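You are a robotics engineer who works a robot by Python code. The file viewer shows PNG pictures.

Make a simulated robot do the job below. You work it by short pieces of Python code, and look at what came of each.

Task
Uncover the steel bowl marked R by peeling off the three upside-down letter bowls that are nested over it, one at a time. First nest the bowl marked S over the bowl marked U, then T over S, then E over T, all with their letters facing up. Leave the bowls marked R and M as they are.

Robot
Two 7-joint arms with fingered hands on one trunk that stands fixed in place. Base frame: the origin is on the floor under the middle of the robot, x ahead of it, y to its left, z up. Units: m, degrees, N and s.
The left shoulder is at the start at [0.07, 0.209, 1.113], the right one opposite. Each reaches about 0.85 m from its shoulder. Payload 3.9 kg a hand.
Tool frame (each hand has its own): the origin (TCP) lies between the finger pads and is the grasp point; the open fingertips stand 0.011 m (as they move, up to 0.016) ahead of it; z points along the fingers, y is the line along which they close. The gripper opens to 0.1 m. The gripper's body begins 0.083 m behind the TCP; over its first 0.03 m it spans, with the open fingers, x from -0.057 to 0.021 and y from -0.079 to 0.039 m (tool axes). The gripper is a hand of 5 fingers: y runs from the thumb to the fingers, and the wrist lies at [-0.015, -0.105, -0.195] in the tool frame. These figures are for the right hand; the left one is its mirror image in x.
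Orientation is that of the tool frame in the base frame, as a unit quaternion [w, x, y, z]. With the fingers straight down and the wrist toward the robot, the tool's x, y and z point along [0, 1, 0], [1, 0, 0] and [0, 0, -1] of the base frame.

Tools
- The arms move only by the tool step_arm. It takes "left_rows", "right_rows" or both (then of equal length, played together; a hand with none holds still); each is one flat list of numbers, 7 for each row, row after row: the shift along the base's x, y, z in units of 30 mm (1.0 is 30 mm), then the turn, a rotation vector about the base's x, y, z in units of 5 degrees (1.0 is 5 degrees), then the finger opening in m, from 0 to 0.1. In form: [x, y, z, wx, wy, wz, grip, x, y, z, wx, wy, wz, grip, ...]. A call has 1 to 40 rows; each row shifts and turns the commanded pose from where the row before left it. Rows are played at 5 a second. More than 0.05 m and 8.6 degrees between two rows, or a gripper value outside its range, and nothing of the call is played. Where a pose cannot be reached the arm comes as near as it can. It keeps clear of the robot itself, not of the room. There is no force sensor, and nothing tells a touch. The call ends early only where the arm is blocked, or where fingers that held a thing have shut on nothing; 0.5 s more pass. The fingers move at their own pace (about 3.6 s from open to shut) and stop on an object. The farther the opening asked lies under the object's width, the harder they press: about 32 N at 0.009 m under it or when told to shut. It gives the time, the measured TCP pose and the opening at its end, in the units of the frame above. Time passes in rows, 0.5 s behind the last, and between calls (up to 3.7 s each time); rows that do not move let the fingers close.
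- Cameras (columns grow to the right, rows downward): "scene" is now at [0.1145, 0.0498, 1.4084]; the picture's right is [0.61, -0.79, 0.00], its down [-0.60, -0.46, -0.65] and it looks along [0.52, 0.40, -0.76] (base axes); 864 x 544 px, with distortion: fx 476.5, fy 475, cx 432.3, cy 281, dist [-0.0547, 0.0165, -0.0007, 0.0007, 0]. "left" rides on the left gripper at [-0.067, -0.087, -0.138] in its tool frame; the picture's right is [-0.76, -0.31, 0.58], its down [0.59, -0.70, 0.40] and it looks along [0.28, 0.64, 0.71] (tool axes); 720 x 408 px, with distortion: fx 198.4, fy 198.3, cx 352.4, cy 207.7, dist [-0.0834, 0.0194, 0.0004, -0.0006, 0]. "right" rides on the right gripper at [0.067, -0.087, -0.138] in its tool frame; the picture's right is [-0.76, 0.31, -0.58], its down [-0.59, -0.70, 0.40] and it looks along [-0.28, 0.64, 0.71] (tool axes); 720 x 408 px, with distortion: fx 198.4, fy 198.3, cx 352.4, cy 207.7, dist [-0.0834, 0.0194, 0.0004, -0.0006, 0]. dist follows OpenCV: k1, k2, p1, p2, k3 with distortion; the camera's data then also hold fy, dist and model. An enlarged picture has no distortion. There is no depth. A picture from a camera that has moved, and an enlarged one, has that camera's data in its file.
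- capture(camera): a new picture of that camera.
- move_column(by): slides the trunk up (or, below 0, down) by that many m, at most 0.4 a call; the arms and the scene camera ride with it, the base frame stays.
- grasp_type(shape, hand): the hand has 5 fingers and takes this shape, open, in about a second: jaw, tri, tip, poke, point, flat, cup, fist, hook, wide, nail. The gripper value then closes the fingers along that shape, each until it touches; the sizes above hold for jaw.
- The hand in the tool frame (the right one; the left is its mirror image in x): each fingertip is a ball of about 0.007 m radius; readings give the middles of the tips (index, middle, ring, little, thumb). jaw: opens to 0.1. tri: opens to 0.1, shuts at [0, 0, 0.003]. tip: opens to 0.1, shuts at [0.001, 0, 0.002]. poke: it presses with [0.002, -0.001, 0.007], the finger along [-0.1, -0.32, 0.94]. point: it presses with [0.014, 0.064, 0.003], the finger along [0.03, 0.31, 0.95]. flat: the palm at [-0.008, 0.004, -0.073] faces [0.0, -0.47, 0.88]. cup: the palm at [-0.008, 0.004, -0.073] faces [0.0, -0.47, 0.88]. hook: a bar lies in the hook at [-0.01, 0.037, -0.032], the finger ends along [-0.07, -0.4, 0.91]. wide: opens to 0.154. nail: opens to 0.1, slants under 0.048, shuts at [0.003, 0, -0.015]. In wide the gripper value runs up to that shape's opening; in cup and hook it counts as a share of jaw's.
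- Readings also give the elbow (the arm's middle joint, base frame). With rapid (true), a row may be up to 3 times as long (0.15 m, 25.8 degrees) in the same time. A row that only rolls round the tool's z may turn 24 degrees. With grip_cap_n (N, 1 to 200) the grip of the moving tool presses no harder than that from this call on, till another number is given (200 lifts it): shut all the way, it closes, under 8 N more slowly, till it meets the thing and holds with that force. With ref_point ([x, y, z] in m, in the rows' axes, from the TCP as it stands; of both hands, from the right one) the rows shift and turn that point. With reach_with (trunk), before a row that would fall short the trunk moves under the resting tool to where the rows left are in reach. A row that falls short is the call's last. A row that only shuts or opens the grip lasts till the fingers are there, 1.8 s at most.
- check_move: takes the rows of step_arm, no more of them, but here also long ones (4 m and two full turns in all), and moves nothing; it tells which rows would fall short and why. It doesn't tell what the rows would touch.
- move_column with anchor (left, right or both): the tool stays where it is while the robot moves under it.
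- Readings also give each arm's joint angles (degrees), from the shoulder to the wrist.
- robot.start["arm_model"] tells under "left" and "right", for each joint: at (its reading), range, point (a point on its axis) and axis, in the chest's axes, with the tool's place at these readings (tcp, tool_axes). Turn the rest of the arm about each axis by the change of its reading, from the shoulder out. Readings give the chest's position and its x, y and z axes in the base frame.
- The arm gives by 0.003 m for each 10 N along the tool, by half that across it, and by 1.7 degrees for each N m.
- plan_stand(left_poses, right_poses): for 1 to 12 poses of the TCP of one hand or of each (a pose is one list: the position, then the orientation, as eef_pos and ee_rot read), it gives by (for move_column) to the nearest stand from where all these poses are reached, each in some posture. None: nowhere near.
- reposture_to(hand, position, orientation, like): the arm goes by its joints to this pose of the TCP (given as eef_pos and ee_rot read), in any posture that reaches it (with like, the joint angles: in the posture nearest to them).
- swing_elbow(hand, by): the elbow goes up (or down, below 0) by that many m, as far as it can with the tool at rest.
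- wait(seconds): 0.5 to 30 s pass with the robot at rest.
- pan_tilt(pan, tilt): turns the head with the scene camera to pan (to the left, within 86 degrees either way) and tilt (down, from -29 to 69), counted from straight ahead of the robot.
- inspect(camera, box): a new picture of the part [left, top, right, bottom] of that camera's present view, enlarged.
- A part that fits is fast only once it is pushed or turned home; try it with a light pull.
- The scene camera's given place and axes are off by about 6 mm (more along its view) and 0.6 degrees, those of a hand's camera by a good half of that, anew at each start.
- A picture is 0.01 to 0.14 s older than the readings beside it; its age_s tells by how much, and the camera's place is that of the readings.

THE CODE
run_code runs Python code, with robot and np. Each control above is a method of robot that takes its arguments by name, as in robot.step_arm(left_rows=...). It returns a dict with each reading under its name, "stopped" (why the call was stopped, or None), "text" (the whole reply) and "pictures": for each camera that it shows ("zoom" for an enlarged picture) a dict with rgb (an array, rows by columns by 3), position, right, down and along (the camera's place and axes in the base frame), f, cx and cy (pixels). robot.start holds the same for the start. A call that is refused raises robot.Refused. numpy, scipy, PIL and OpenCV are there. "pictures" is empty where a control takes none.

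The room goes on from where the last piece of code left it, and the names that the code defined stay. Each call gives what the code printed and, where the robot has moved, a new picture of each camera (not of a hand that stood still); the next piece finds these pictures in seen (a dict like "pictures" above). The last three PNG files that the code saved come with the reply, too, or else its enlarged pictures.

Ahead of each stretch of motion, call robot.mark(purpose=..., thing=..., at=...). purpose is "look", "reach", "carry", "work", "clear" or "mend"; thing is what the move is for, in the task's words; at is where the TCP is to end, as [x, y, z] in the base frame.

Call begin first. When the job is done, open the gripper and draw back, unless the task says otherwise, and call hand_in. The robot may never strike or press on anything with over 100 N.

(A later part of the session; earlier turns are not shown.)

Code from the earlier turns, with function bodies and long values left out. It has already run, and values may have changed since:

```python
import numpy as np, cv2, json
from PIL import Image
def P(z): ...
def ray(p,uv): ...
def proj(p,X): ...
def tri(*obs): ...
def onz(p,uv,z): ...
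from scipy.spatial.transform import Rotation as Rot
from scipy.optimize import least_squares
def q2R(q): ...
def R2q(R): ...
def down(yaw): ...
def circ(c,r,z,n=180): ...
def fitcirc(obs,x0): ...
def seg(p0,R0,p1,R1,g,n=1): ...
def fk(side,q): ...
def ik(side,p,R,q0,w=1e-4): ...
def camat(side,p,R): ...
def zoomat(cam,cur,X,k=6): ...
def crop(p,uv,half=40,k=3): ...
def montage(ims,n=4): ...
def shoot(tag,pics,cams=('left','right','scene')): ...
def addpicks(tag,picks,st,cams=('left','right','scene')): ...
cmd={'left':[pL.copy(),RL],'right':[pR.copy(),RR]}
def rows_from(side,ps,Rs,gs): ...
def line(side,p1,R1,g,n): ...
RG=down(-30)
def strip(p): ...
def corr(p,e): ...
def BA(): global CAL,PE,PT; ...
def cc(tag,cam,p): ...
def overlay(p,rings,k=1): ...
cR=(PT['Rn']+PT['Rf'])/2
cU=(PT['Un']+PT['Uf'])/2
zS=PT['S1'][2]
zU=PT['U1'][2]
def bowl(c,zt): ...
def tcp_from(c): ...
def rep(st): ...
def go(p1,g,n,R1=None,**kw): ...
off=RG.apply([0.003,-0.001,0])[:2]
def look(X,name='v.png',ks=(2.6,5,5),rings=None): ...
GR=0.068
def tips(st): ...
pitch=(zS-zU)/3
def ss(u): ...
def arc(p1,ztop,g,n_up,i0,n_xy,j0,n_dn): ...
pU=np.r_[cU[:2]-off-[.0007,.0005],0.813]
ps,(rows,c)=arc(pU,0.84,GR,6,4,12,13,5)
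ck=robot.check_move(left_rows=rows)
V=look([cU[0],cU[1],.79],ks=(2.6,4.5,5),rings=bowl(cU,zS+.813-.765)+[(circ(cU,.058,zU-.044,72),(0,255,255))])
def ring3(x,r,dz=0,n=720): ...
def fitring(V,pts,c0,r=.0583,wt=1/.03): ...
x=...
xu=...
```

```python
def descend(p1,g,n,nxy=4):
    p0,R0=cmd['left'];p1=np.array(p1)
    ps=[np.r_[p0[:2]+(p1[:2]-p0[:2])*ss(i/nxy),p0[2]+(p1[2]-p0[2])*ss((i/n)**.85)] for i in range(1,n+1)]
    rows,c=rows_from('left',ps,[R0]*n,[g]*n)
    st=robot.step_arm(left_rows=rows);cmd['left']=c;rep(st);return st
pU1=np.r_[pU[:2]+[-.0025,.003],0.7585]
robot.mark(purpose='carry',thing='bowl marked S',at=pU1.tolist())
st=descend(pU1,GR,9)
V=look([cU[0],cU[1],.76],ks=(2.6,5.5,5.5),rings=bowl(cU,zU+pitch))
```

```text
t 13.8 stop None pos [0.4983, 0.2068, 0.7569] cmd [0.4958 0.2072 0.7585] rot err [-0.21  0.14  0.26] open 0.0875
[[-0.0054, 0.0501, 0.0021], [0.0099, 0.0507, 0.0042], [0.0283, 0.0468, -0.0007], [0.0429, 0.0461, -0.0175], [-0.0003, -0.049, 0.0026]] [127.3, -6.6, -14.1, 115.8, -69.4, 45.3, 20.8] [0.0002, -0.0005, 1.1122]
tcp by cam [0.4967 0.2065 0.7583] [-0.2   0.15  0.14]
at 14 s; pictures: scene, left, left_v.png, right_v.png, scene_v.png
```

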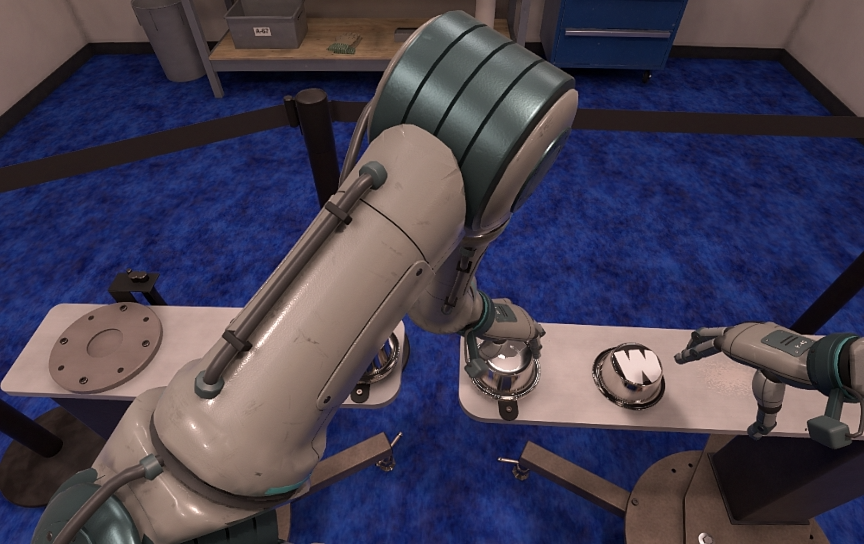

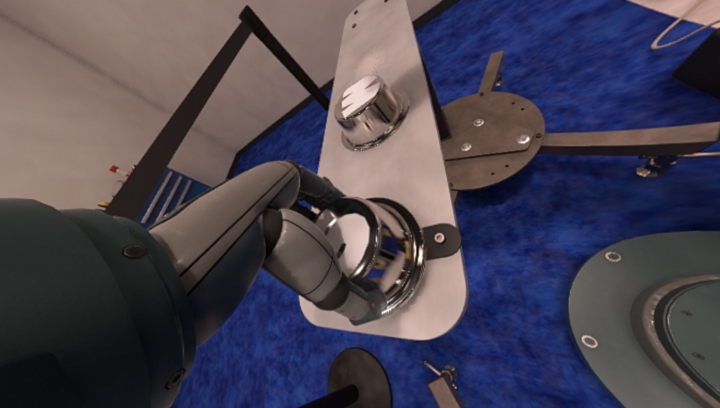

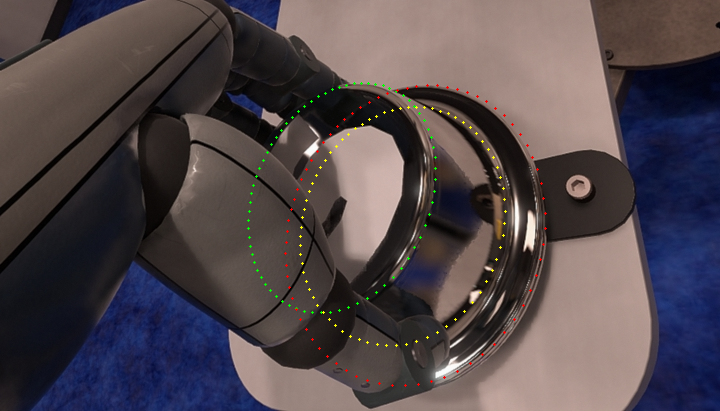

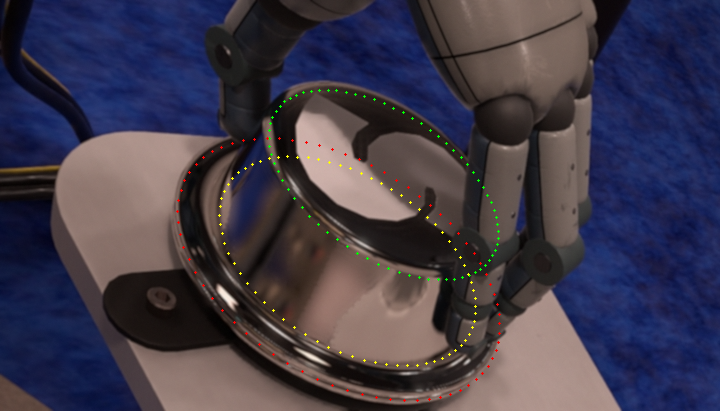

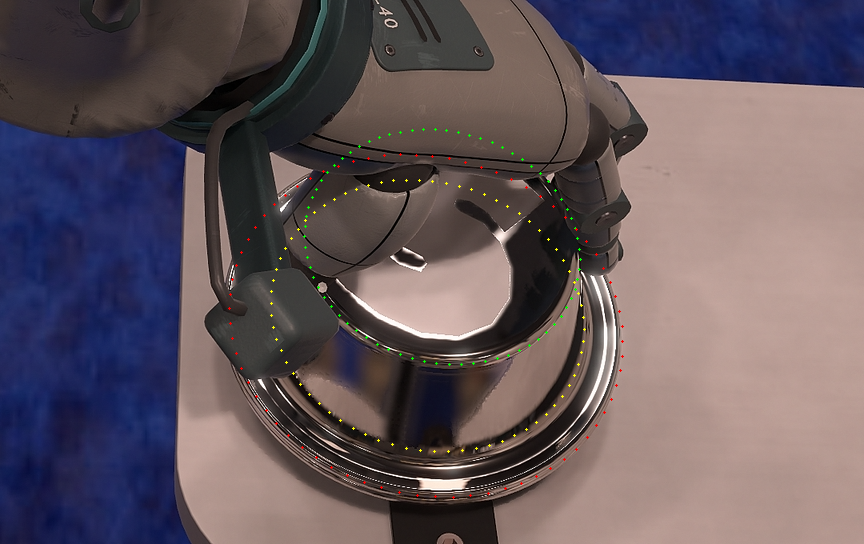

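```python
robot.mark(purpose='clear',thing='bowl marked S',at=[float(pU1[0]),float(pU1[1]),0.7585])
st=robot.step_arm(left_rows=[0,0,0,0,0,0,0.1]);rep(st)
if st['left_opening']>0.097:
    off=RG.apply([0.003,0.0005,0])[:2]
    gT=np.r_[cR[:2]-off,0.765-pitch]
    ps,(rows,c)=arc(gT,0.825,0.1,6,4,11,13,8);print(ps)
    ck=robot.check_move(left_rows=rows);print(ck['text'])
    if 'every row is in reach' in ck['text']:
        robot.mark(purpose='reach',thing='bowl marked T',at=gT.tolist())
        st=robot.step_arm(left_rows=rows);cmd['left']=c;rep(st)
    VU=look([cU[0],cU[1],.755],ks=(5,5.5,5.5))
    V=look([cR[0],cR[1],.77],rings=bowl(cR,zS-pitch))
    Image.fromarray(montage([VU['left']['rgb'],overlay(VU['right'],bowl(cU,zU+pitch)),overlay(V['left'],bowl(cR,zS-pitch)),V['right']['rgb']],2)).save('left_v.png')
```

```text
t 15.0 stop None pos [0.4982, 0.2066, 0.7568] cmd [0.4958 0.2072 0.7585] rot err [-0.21  0.14  0.26] open 0.0997
[[-0.0063, 0.0552, 0.0001], [0.0108, 0.0573, 0.0045], [0.0275, 0.0571, -0.0001], [0.0417, 0.0531, -0.0212], [0.0002, -0.0575, 0.0031]] [127.3, -6.6, -14.1, 115.8, -69.4, 45.3, 20.8] [0.0003, -0.0004, 1.1122]
[[0.4958 0.2072 0.7634]
 [0.4958 0.2072 0.7757]
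 [0.4958 0.2072 0.7917]
 [0.4958 0.2072 0.8078]
 [0.4931 0.2118 0.8201]
 [0.4856 0.2245 0.825 ]
 [0.4744 0.2434 0.825 ]
 [0.4605 0.2668 0.825 ]
 [0.4451 0.2929 0.825 ]
 [0.4291 0.3199 0.825 ]
 [0.4137 0.346  0.825 ]
 [0.3998 0.3694 0.825 ]
 [0.3886 0.3884 0.825 ]
 [0.3811 0.4011 0.8223]
 [0.3784 0.4057 0.8151]
 [0.3784 0.4057 0.8049]
 [0.3784 0.4057 0.7933]
 [0.3784 0.4057 0.7817]
 [0.3784 0.4057 0.7715]
 [0.3784 0.4057 0.7643]
 [0.3784 0.4057 0.7616]]
every row is in reach
left fingertips at the last pose, as now bent (base frame): [[0.423, 0.372, 0.761], [0.434, 0.387, 0.757], [0.443, 0.401, 0.761], [0.448, 0.416, 0.782], [0.329, 0.435, 0.758]]
t 19.5 stop None pos [0.3797, 0.4048, 0.7613] cmd [0.3784 0.4057 0.7616] rot err [-0.21  0.14  0.26] open 0.0999
[[-0.0068, 0.0564, 0.0005], [0.0108, 0.0573, 0.0045], [0.0279, 0.0583, 0.0002], [0.0417, 0.0531, -0.0212], [0.0002, -0.0575, 0.0031]] [133.4, 25.1, -38.5, 116.7, -103.2, 55.9, 7.4] [0.0004, -0.0004, 1.1122]
tcp by cam [0.3775 0.4045 0.7618] [-0.18  0.12  0.18]
tcp by cam [0.3775 0.4045 0.7618] [-0.18  0.12  0.18]
at 20 s; pictures: scene, left, right_v.png, scene_v.png, left_v.png
```

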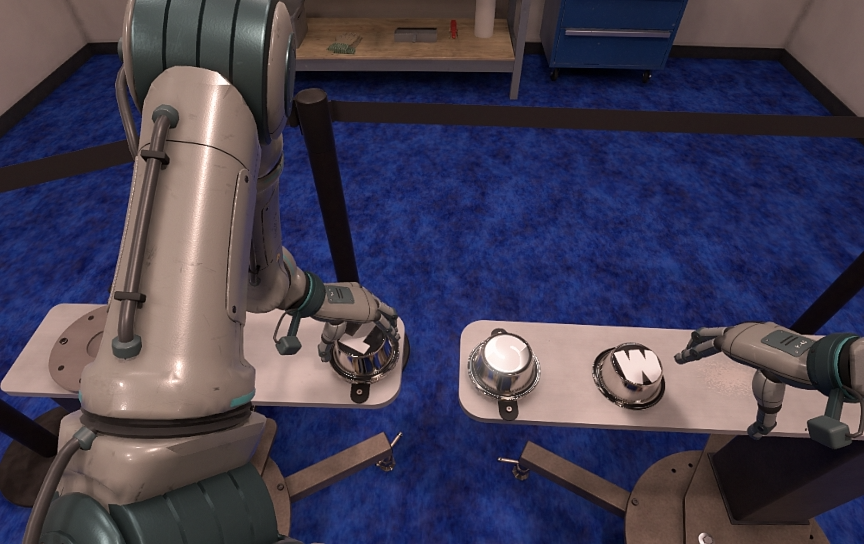

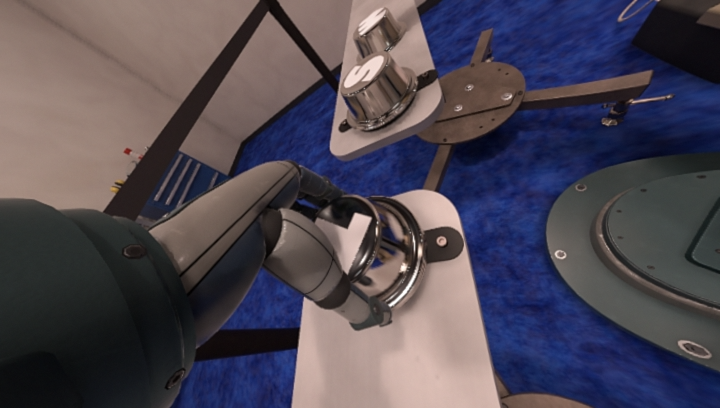

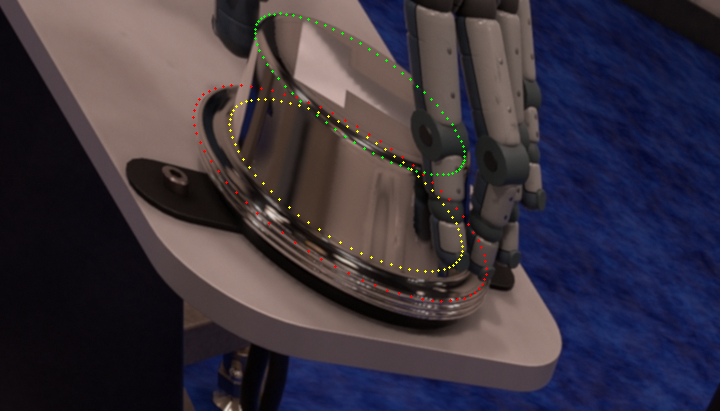

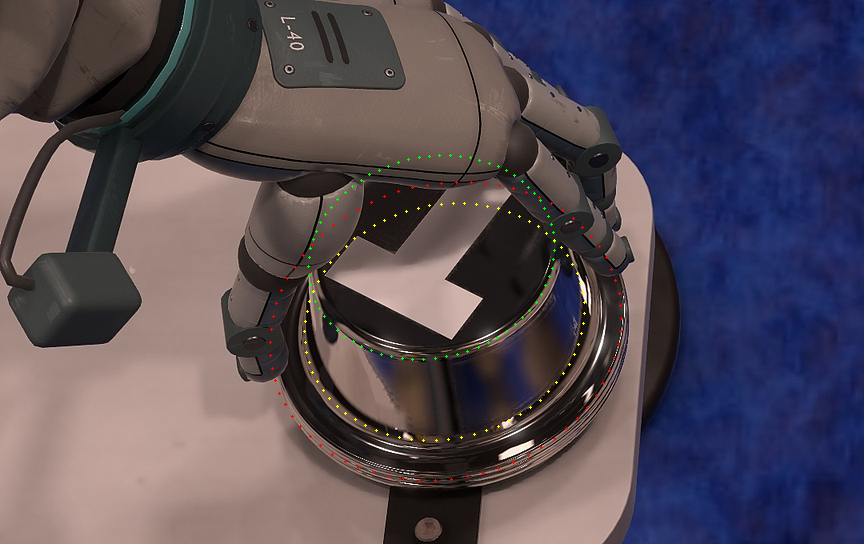

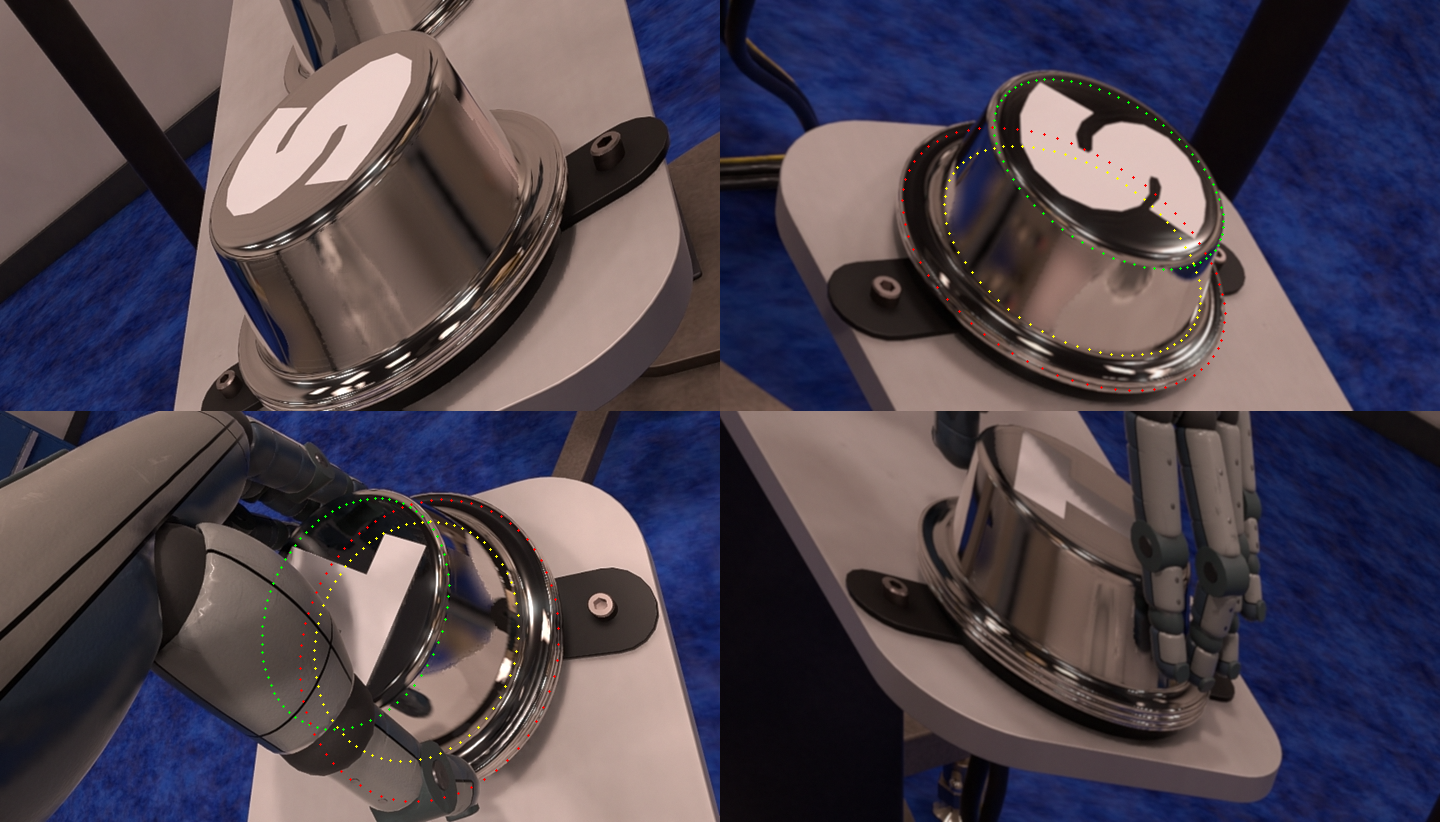

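```python
print('bolt check',proj(VU['right'],PT['Un']),(165,287),proj(VU['left'],PT['Un']),(606,144))
robot.mark(purpose='reach',thing='bowl marked T',at=gT.tolist())
st=robot.step_arm(left_rows=[0,0,0,0,0,0,GR],grip_cap_n=12);rep(st)
if 0.08<st['left_opening']<0.093:
    robot.mark(purpose='carry',thing='bowl marked T',at=[0.496,0.207,0.7617])
    st=go(gT+[0,0,.025],GR,5)
V=look([cR[0],cR[1],.775],rings=bowl(cR,zS-pitch+.025)+[([PT['Rn']],(0,255,255))])
```

```text
bolt check [[166.0481 286.6857]] (165, 287) [[603.9341 149.3262]] (606, 144)
t 20.6 stop None pos [0.3793, 0.4053, 0.7618] cmd [0.3784 0.4057 0.7616] rot err [-0.17  0.3   0.26] open 0.0892
[[-0.0064, 0.0518, 0.0015], [0.0115, 0.0493, 0.0042], [0.0278, 0.0477, -0.0008], [0.0427, 0.0474, -0.016], [0.0005, -0.0478, 0.0043]] [133.4, 25.0, -38.6, 116.8, -103.3, 55.9, 7.6] [0.0002, -0.0006, 1.1122]
t 22.0 stop None pos [0.3776, 0.4062, 0.7854] cmd [0.3784 0.4057 0.7866] rot err [-0.21  0.14  0.26] open 0.088
[[-0.0058, 0.0505, 0.0015], [0.0115, 0.0493, 0.0042], [0.0281, 0.0468, 0.0003], [0.0431, 0.0461, -0.0168], [0.0005, -0.0478, 0.0043]] [137.6, 22.3, -41.3, 119.0, -106.6, 56.9, 10.5] [0.0002, -0.0002, 1.1125]
tcp by cam [0.3769 0.4065 0.7862] [-0.21  0.11  0.15]
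at 22 s; pictures: scene, left, left_v.png, right_v.png, scene_v.png
```

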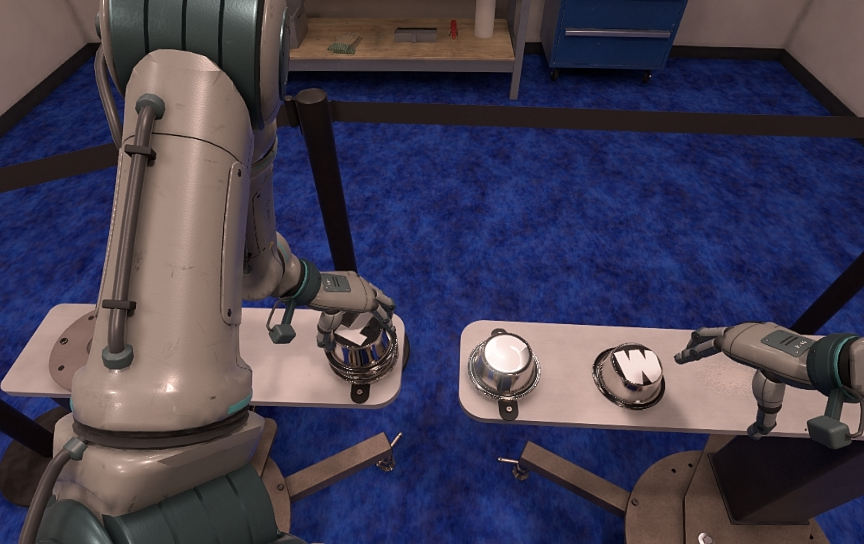

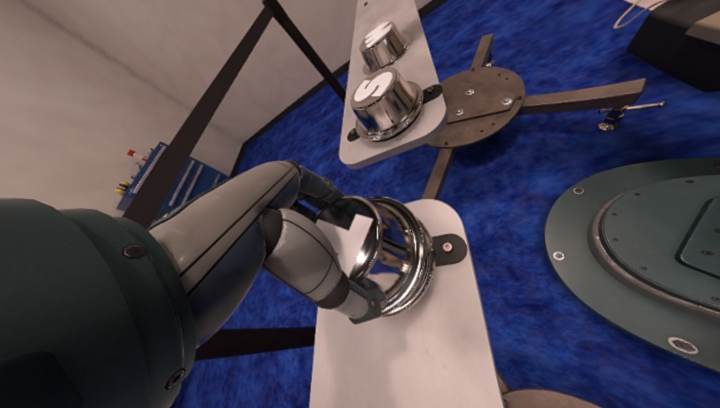

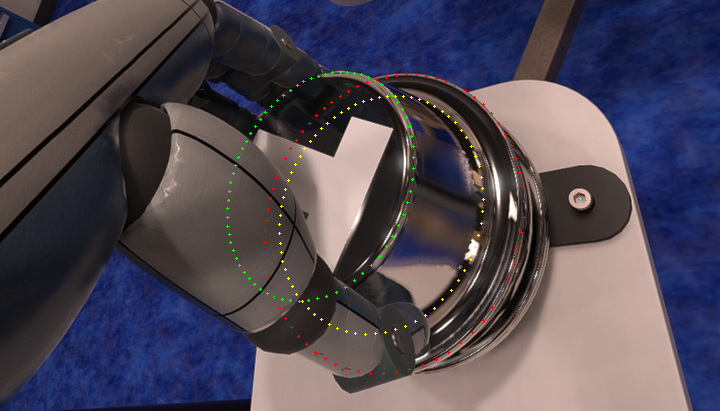

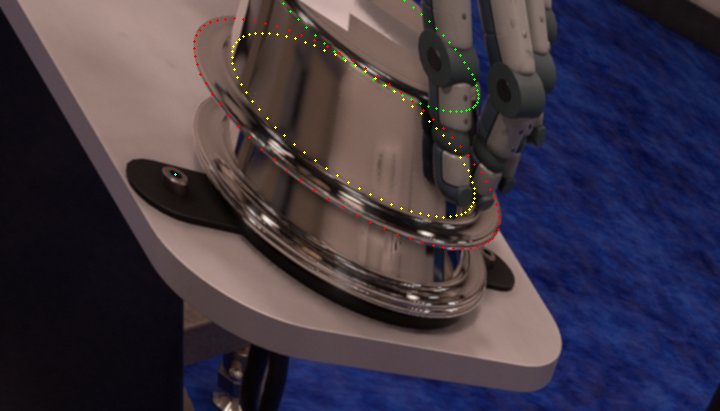

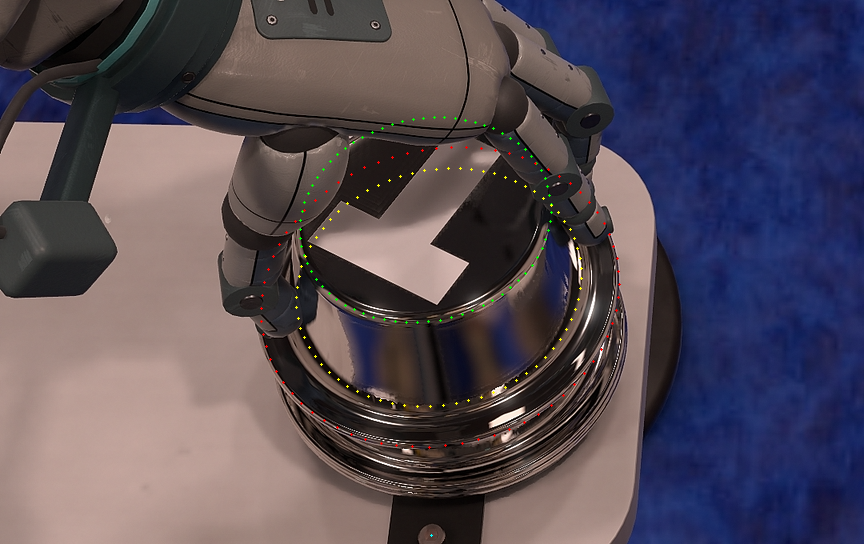

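```python
VU=look([cU[0],cU[1],.752],ks=(5,6,6))
for cam in VU:
    Image.fromarray(overlay(VU[cam],[([PT['Un'],PT['Uf']],(0,255,255)),(circ(cU,.058,zU-.044,36),(0,255,255)),(circ(cU,.058,zU+pitch-.044,36),(255,0,0))],2)).save(cam+'_v.png')
```

```text
tcp by cam [0.3769 0.4065 0.7862] [-0.21  0.11  0.15]
at 22 s; pictures: left_v.png, right_v.png, scene_v.png
```

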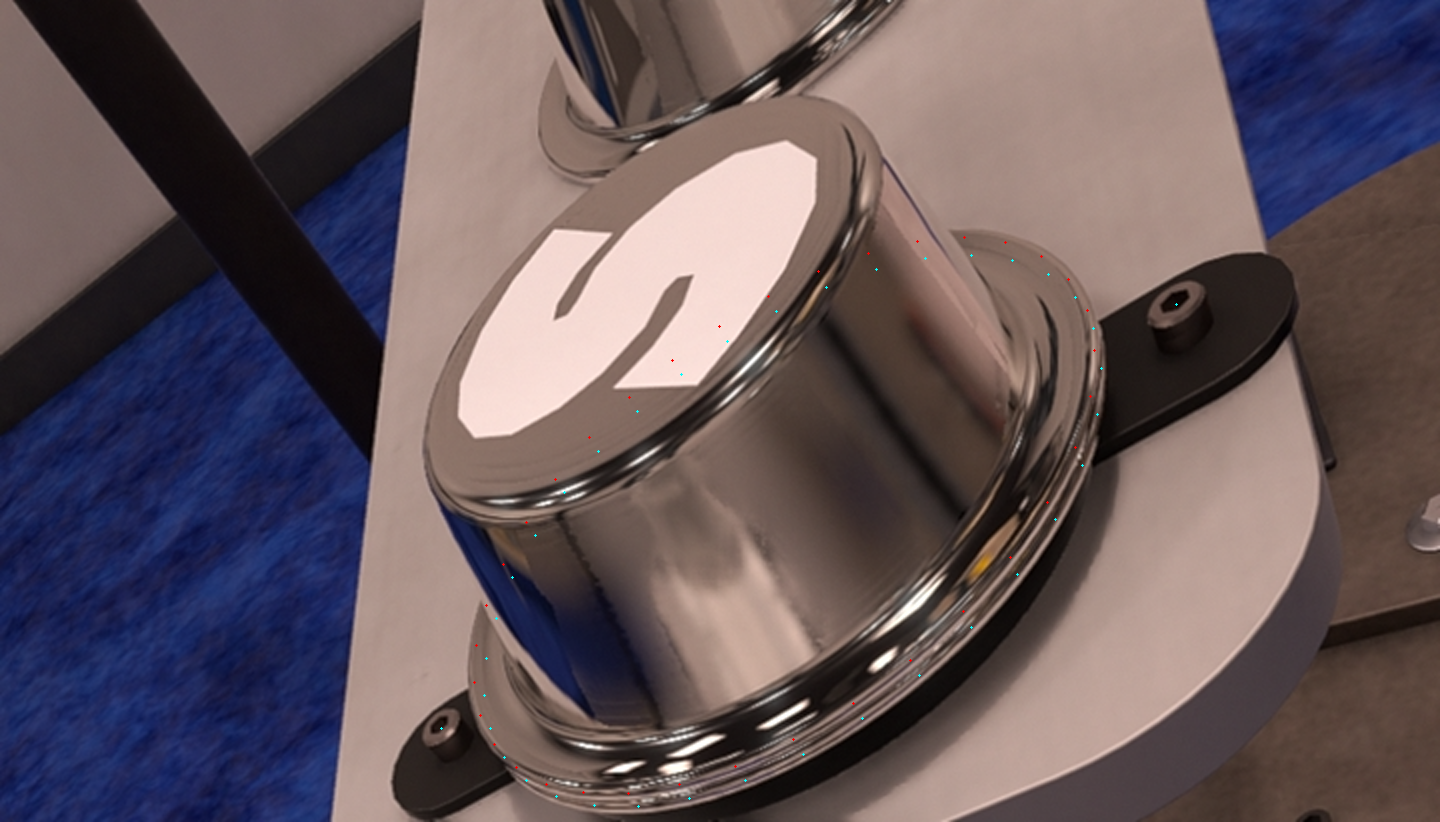

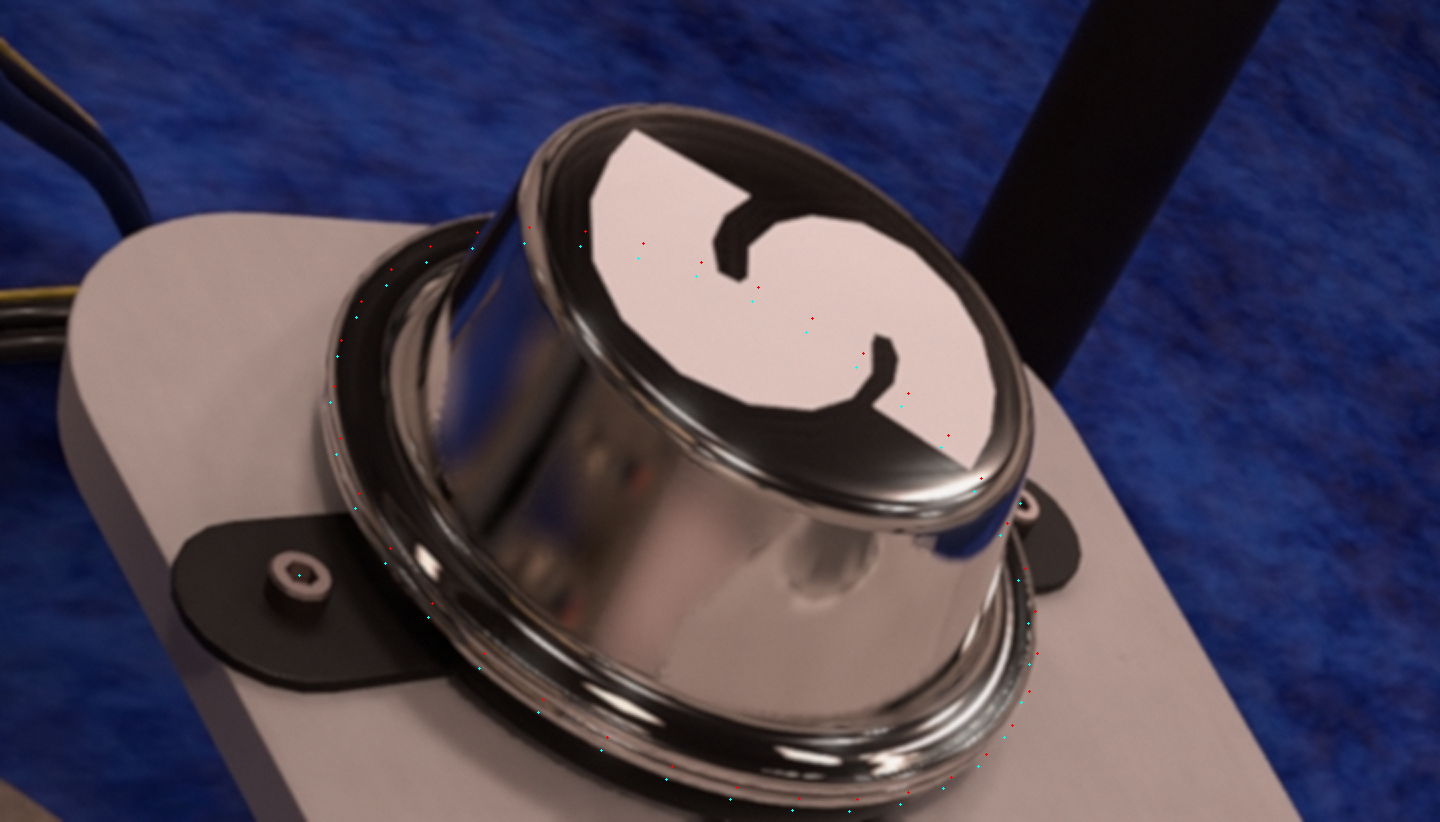

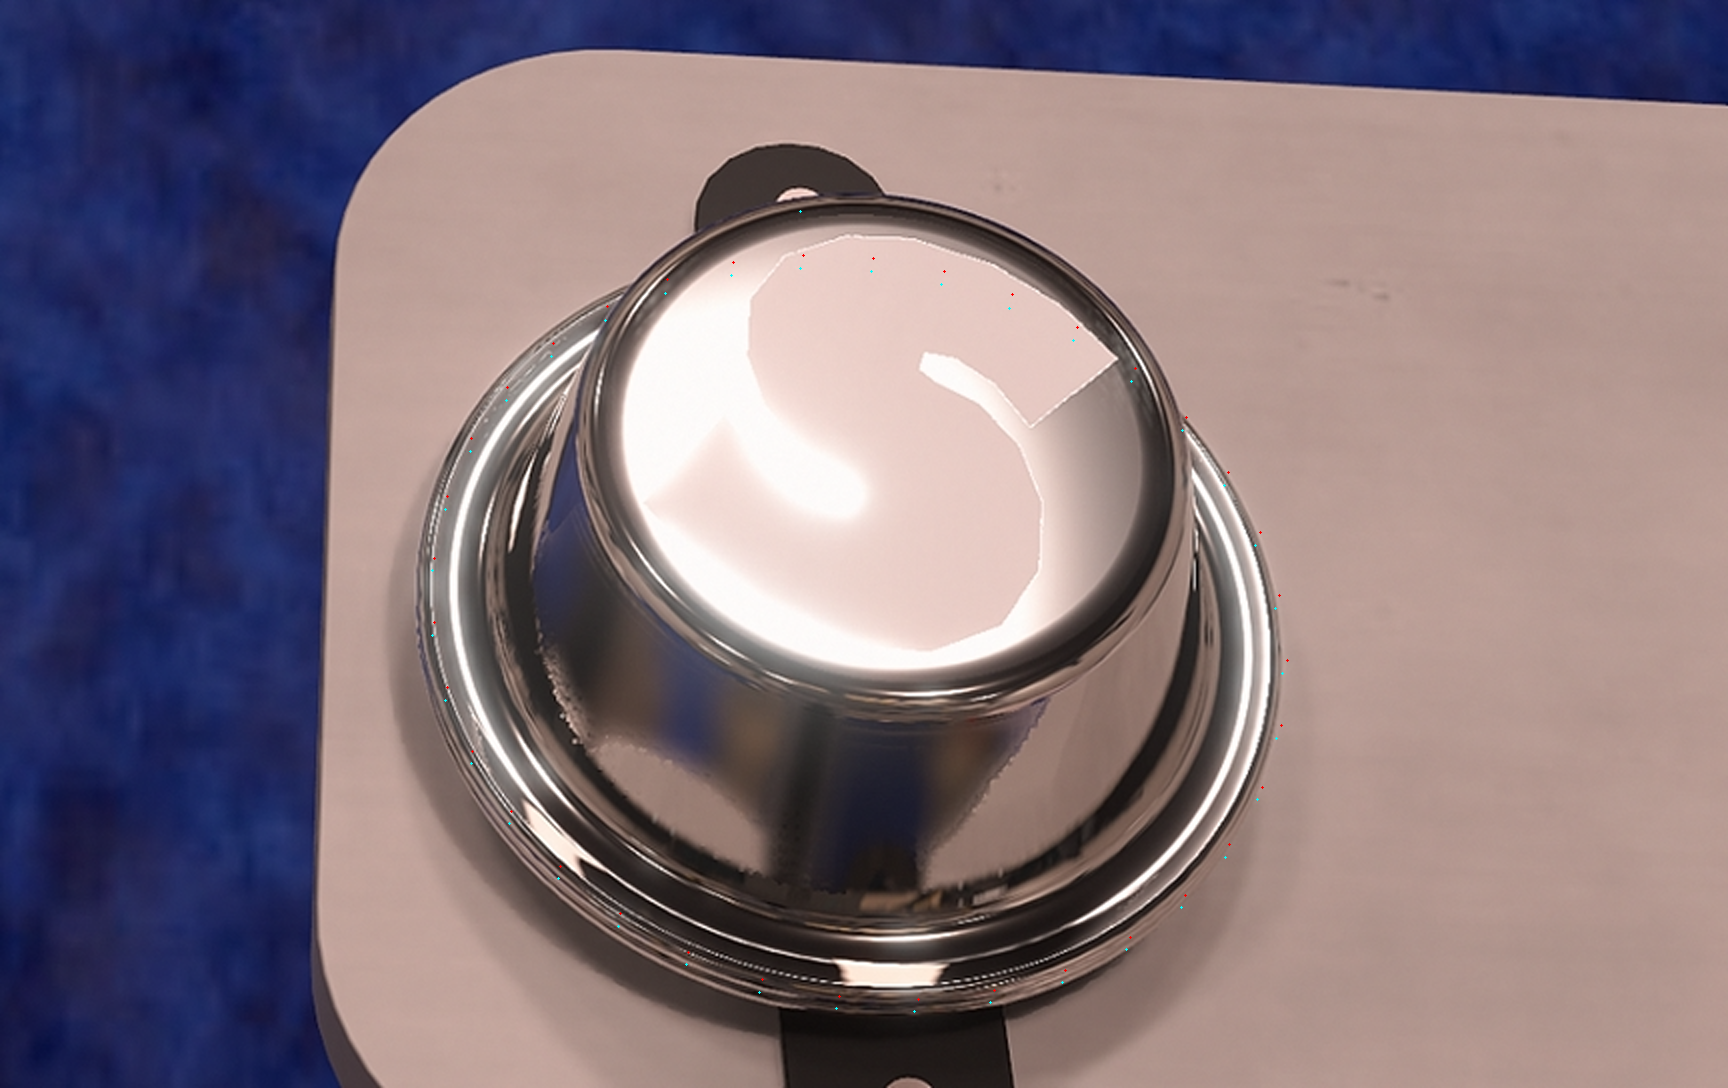

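```python
def t3(*uvs): return tri(*[(VU[c],(np.array(uv)+.5)/2-.5) for c,uv in zip(('left','right','scene'),uvs)])
a=t3((697,385),(636,129),(645,503));b=t3((555,229),(971,469),(1117,358));print(a,b,t3((615,388),(753,195),(727,420)),t3((612,233),(873,406),(1031,426)))
d=(a[0]+b[0])/2-(PT['S1']+PT['S2'])/2;print('S moved',d,'centre now',cR[:2]+d[:2],'U',cU[:2])
if abs(d[2]+2*pitch)<0.002:
    pU=np.array([.4952,.2075,0.8135])
    ps,(rows,c)=arc(pU,0.838,GR,6,4,12,13,5)
    ck=robot.check_move(left_rows=rows);print(ck['text'])
    if 'every row is in reach' in ck['text']:
        robot.mark(purpose='carry',thing='bowl marked T',at=[.4952,.2075,0.7617])
        st=robot.step_arm(left_rows=rows);cmd['left']=c;rep(st)
        cS2=cR[:2]+d[:2]
        V=look([cU[0],cU[1],.785],ks=(2.6,4.3,4.6),rings=bowl(cS2,zS+.8135-.765)+[([PT['Un']],(0,255,255))])
```

```text
(array([0.4708, 0.2279, 0.7807]), [0.0001, 0.0002, 0.0003]) (array([0.5274, 0.1909, 0.7809]), [0.0001, 0.0001, 0.0002]) (array([0.4883, 0.2266, 0.7806]), [0.0001, 0.0006, 0.0006]) (array([0.5114, 0.1944, 0.7808]), [0.0003, 0.0002, 0.0001])
S moved [ 0.1181 -0.1996 -0.0061] centre now [0.4984 0.2084] U [0.4996 0.2078]
every row is in reach
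left fingertips at the last pose, as now bent (base frame): [[0.537, 0.177, 0.812], [0.545, 0.192, 0.809], [0.551, 0.208, 0.813], [0.558, 0.222, 0.83], [0.455, 0.232, 0.809]]
t 25.9 stop None pos [0.4955, 0.2074, 0.8123] cmd [0.4952 0.2075 0.8135] rot err [-0.21  0.14  0.26] open 0.0874
[[-0.0058, 0.0505, 0.0015], [0.0115, 0.0493, 0.0042], [0.0281, 0.0468, 0.0003], [0.0431, 0.0461, -0.0168], [0.0015, -0.0479, 0.0034]] [137.4, -8.8, -15.2, 120.4, -78.0, 44.3, 30.6] [-0.0013, 0.0001, 1.113]
tcp by cam [0.4941 0.2064 0.8127] [-0.25  0.12  0.14]
at 26 s; pictures: scene, left, left_v.png, right_v.png, scene_v.png
```

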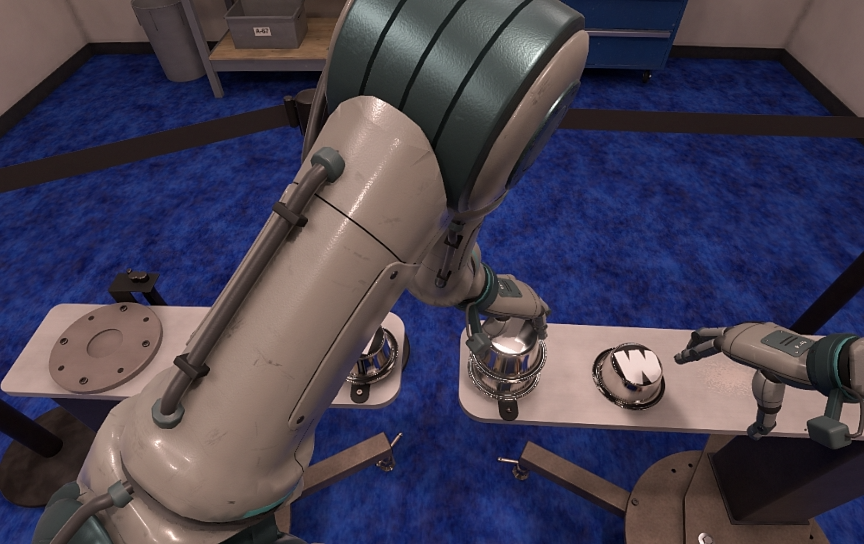

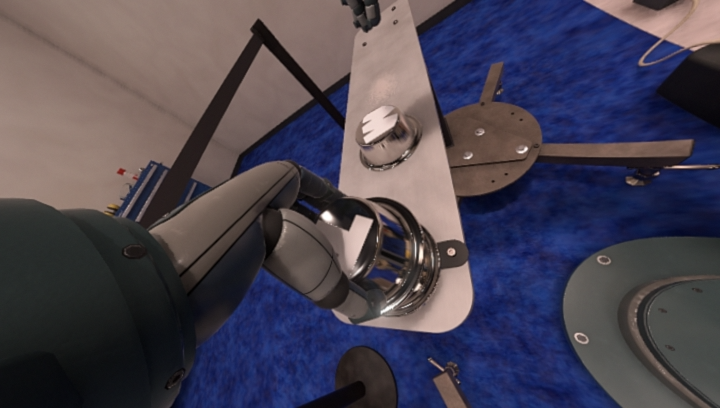

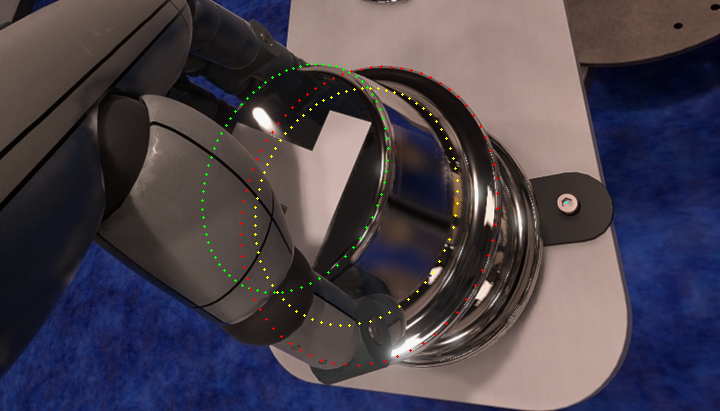

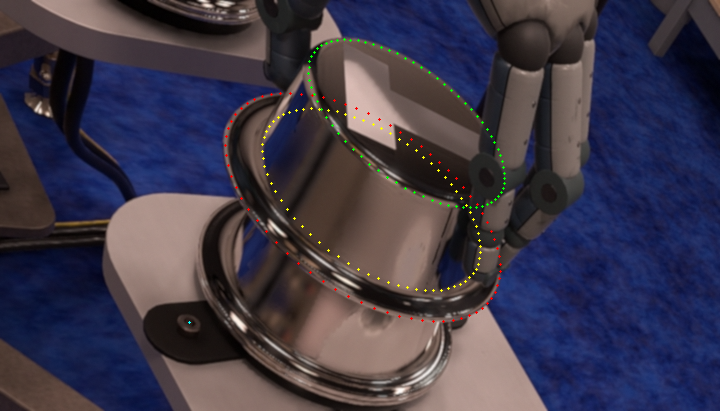

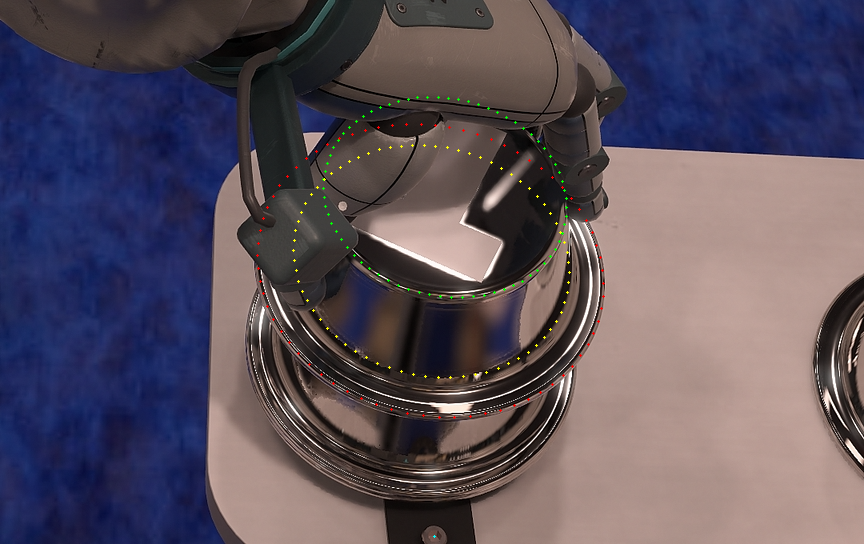

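```python
pU2=np.r_[pU[:2]+[.0008,-.0005],0.7617]
robot.mark(purpose='carry',thing='bowl marked T',at=pU2.tolist())
st=descend(pU2,GR,9)
V=look([cU[0],cU[1],.76],ks=(2.6,5.5,5.5),rings=bowl(cU,zU+2*pitch)+[([PT['Un']],(0,255,255))])
```

```text
t 28.0 stop None pos [0.4964, 0.2063, 0.7625] cmd [0.496  0.207  0.7617] rot err [-0.17  0.3   0.26] open 0.0873
[[-0.0056, 0.0524, 0.0008], [0.0115, 0.0493, 0.0042], [0.0281, 0.0468, 0.0003], [0.0431, 0.0461, -0.0168], [0.0005, -0.0484, 0.0041]] [127.6, -8.1, -14.9, 116.0, -70.2, 46.2, 22.4] [-0.0018, -0.0002, 1.113]
tcp by cam [0.4959 0.2064 0.7618] [-0.22  0.15  0.25]
at 28 s; pictures: scene, left, left_v.png, right_v.png, scene_v.png
```

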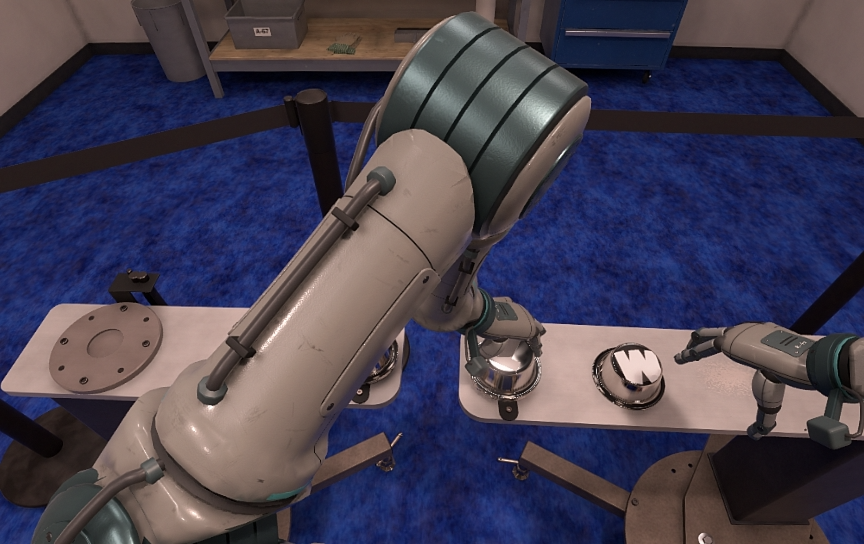

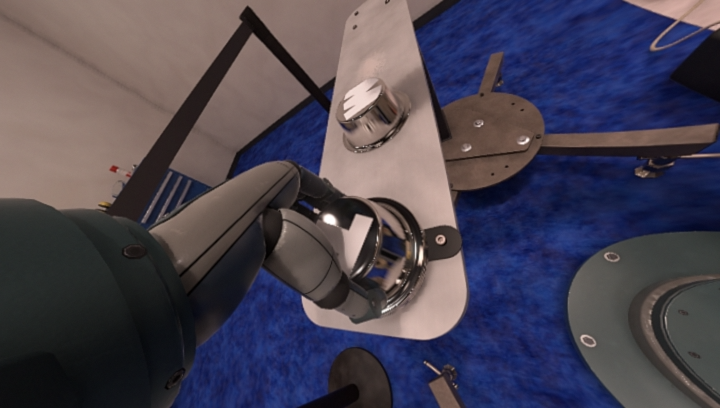

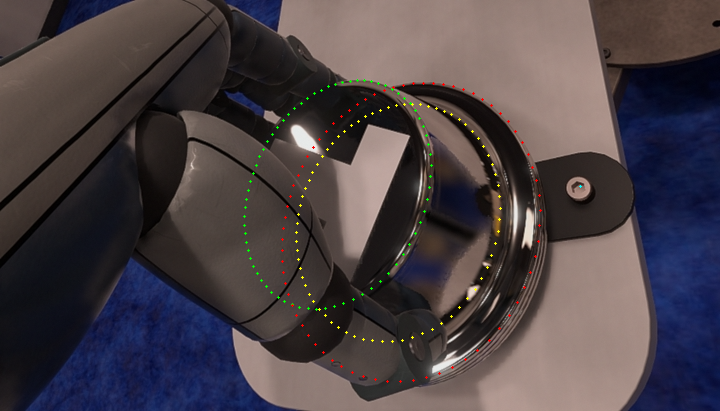

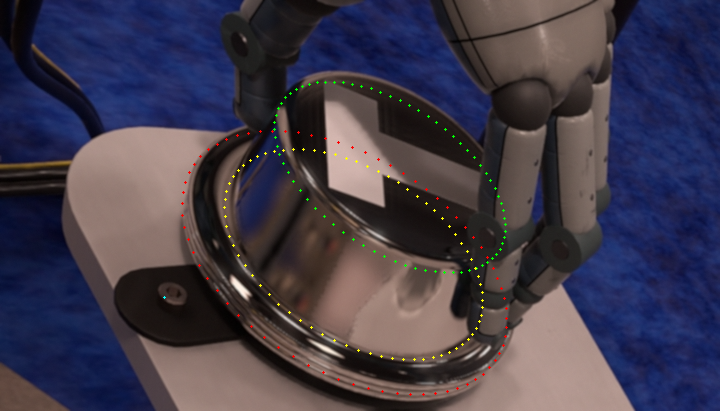

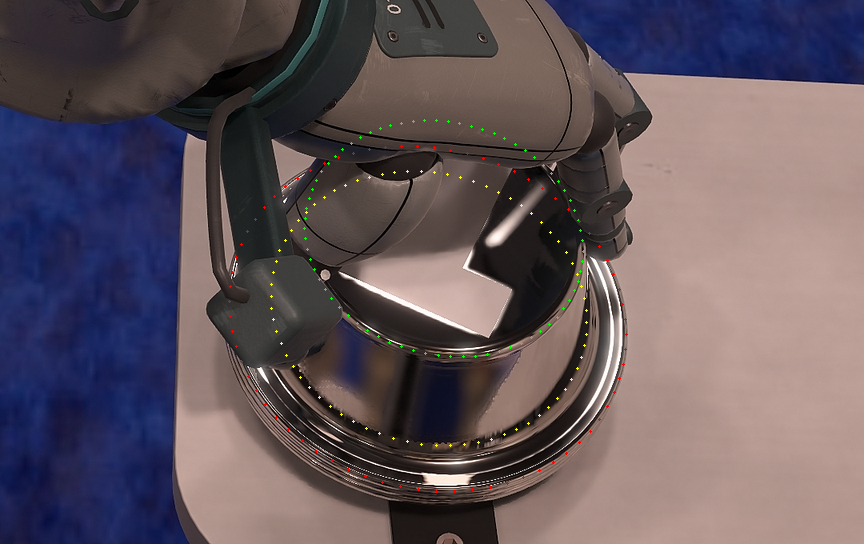

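```python
robot.mark(purpose='clear',thing='bowl marked T',at=pU2.tolist())
st=robot.step_arm(left_rows=[0,0,0,0,0,0,0.1]);rep(st)
if st['left_opening']>0.097:
    gE=np.r_[cR[:2]-off+[.0004,-.0002],0.765-2*pitch]
    ps,(rows,c)=arc(gE,0.827,0.1,6,4,11,13,8)
    ck=robot.check_move(left_rows=rows);print(ck['text'])
    if 'every row is in reach' in ck['text']:
        robot.mark(purpose='reach',thing='bowl marked E',at=gE.tolist())
        st=robot.step_arm(left_rows=rows);cmd['left']=c;rep(st)
    VU=look([cU[0],cU[1],.755],ks=(4.6,5.5,5.5))
    V=look([cR[0],cR[1],.77],rings=bowl(cR,zS-2*pitch)+[([PT['Rn']],(0,255,255))])
    Image.fromarray(montage([VU['left']['rgb'],overlay(VU['right'],bowl(cU,zU+2*pitch)+[([PT['Un']],(0,255,255))]),overlay(V['left'],bowl(cR,zS-2*pitch)),V['right']['rgb']],2)).save('left_v.png')
```

```text
t 29.1 stop None pos [0.4977, 0.2076, 0.7613] cmd [0.496  0.207  0.7617] rot err [-0.21  0.14  0.26] open 0.0999
[[-0.0057, 0.0548, 0.0002], [0.0107, 0.0568, 0.0047], [0.0281, 0.0579, 0.0006], [0.0435, 0.0519, -0.0201], [-0.0002, -0.0582, 0.0031]] [127.5, -8.1, -14.9, 116.1, -70.0, 46.4, 22.0] [-0.0015, -0.0, 1.1129]
every row is in reach
left fingertips at the last pose, as now bent (base frame): [[0.425, 0.373, 0.758], [0.435, 0.386, 0.754], [0.444, 0.401, 0.758], [0.447, 0.416, 0.778], [0.33, 0.434, 0.755]]
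t 33.6 stop None pos [0.3801, 0.4053, 0.7579] cmd [0.3788 0.4055 0.7583] rot err [-0.21  0.14  0.1 ] open 0.0999
[[-0.0057, 0.0548, 0.0002], [0.0107, 0.0568, 0.0047], [0.0281, 0.0579, 0.0006], [0.0441, 0.0528, -0.022], [-0.0002, -0.0582, 0.0031]] [132.5, 25.3, -38.2, 116.3, -102.9, 56.2, 7.1] [-0.0014, 0.0001, 1.1125]
tcp by cam [0.3781 0.4051 0.7567] [-0.24  0.09  0.07]
tcp by cam [0.3781 0.4051 0.7567] [-0.24  0.09  0.07]
at 34 s; pictures: scene, left, right_v.png, scene_v.png, left_v.png
```

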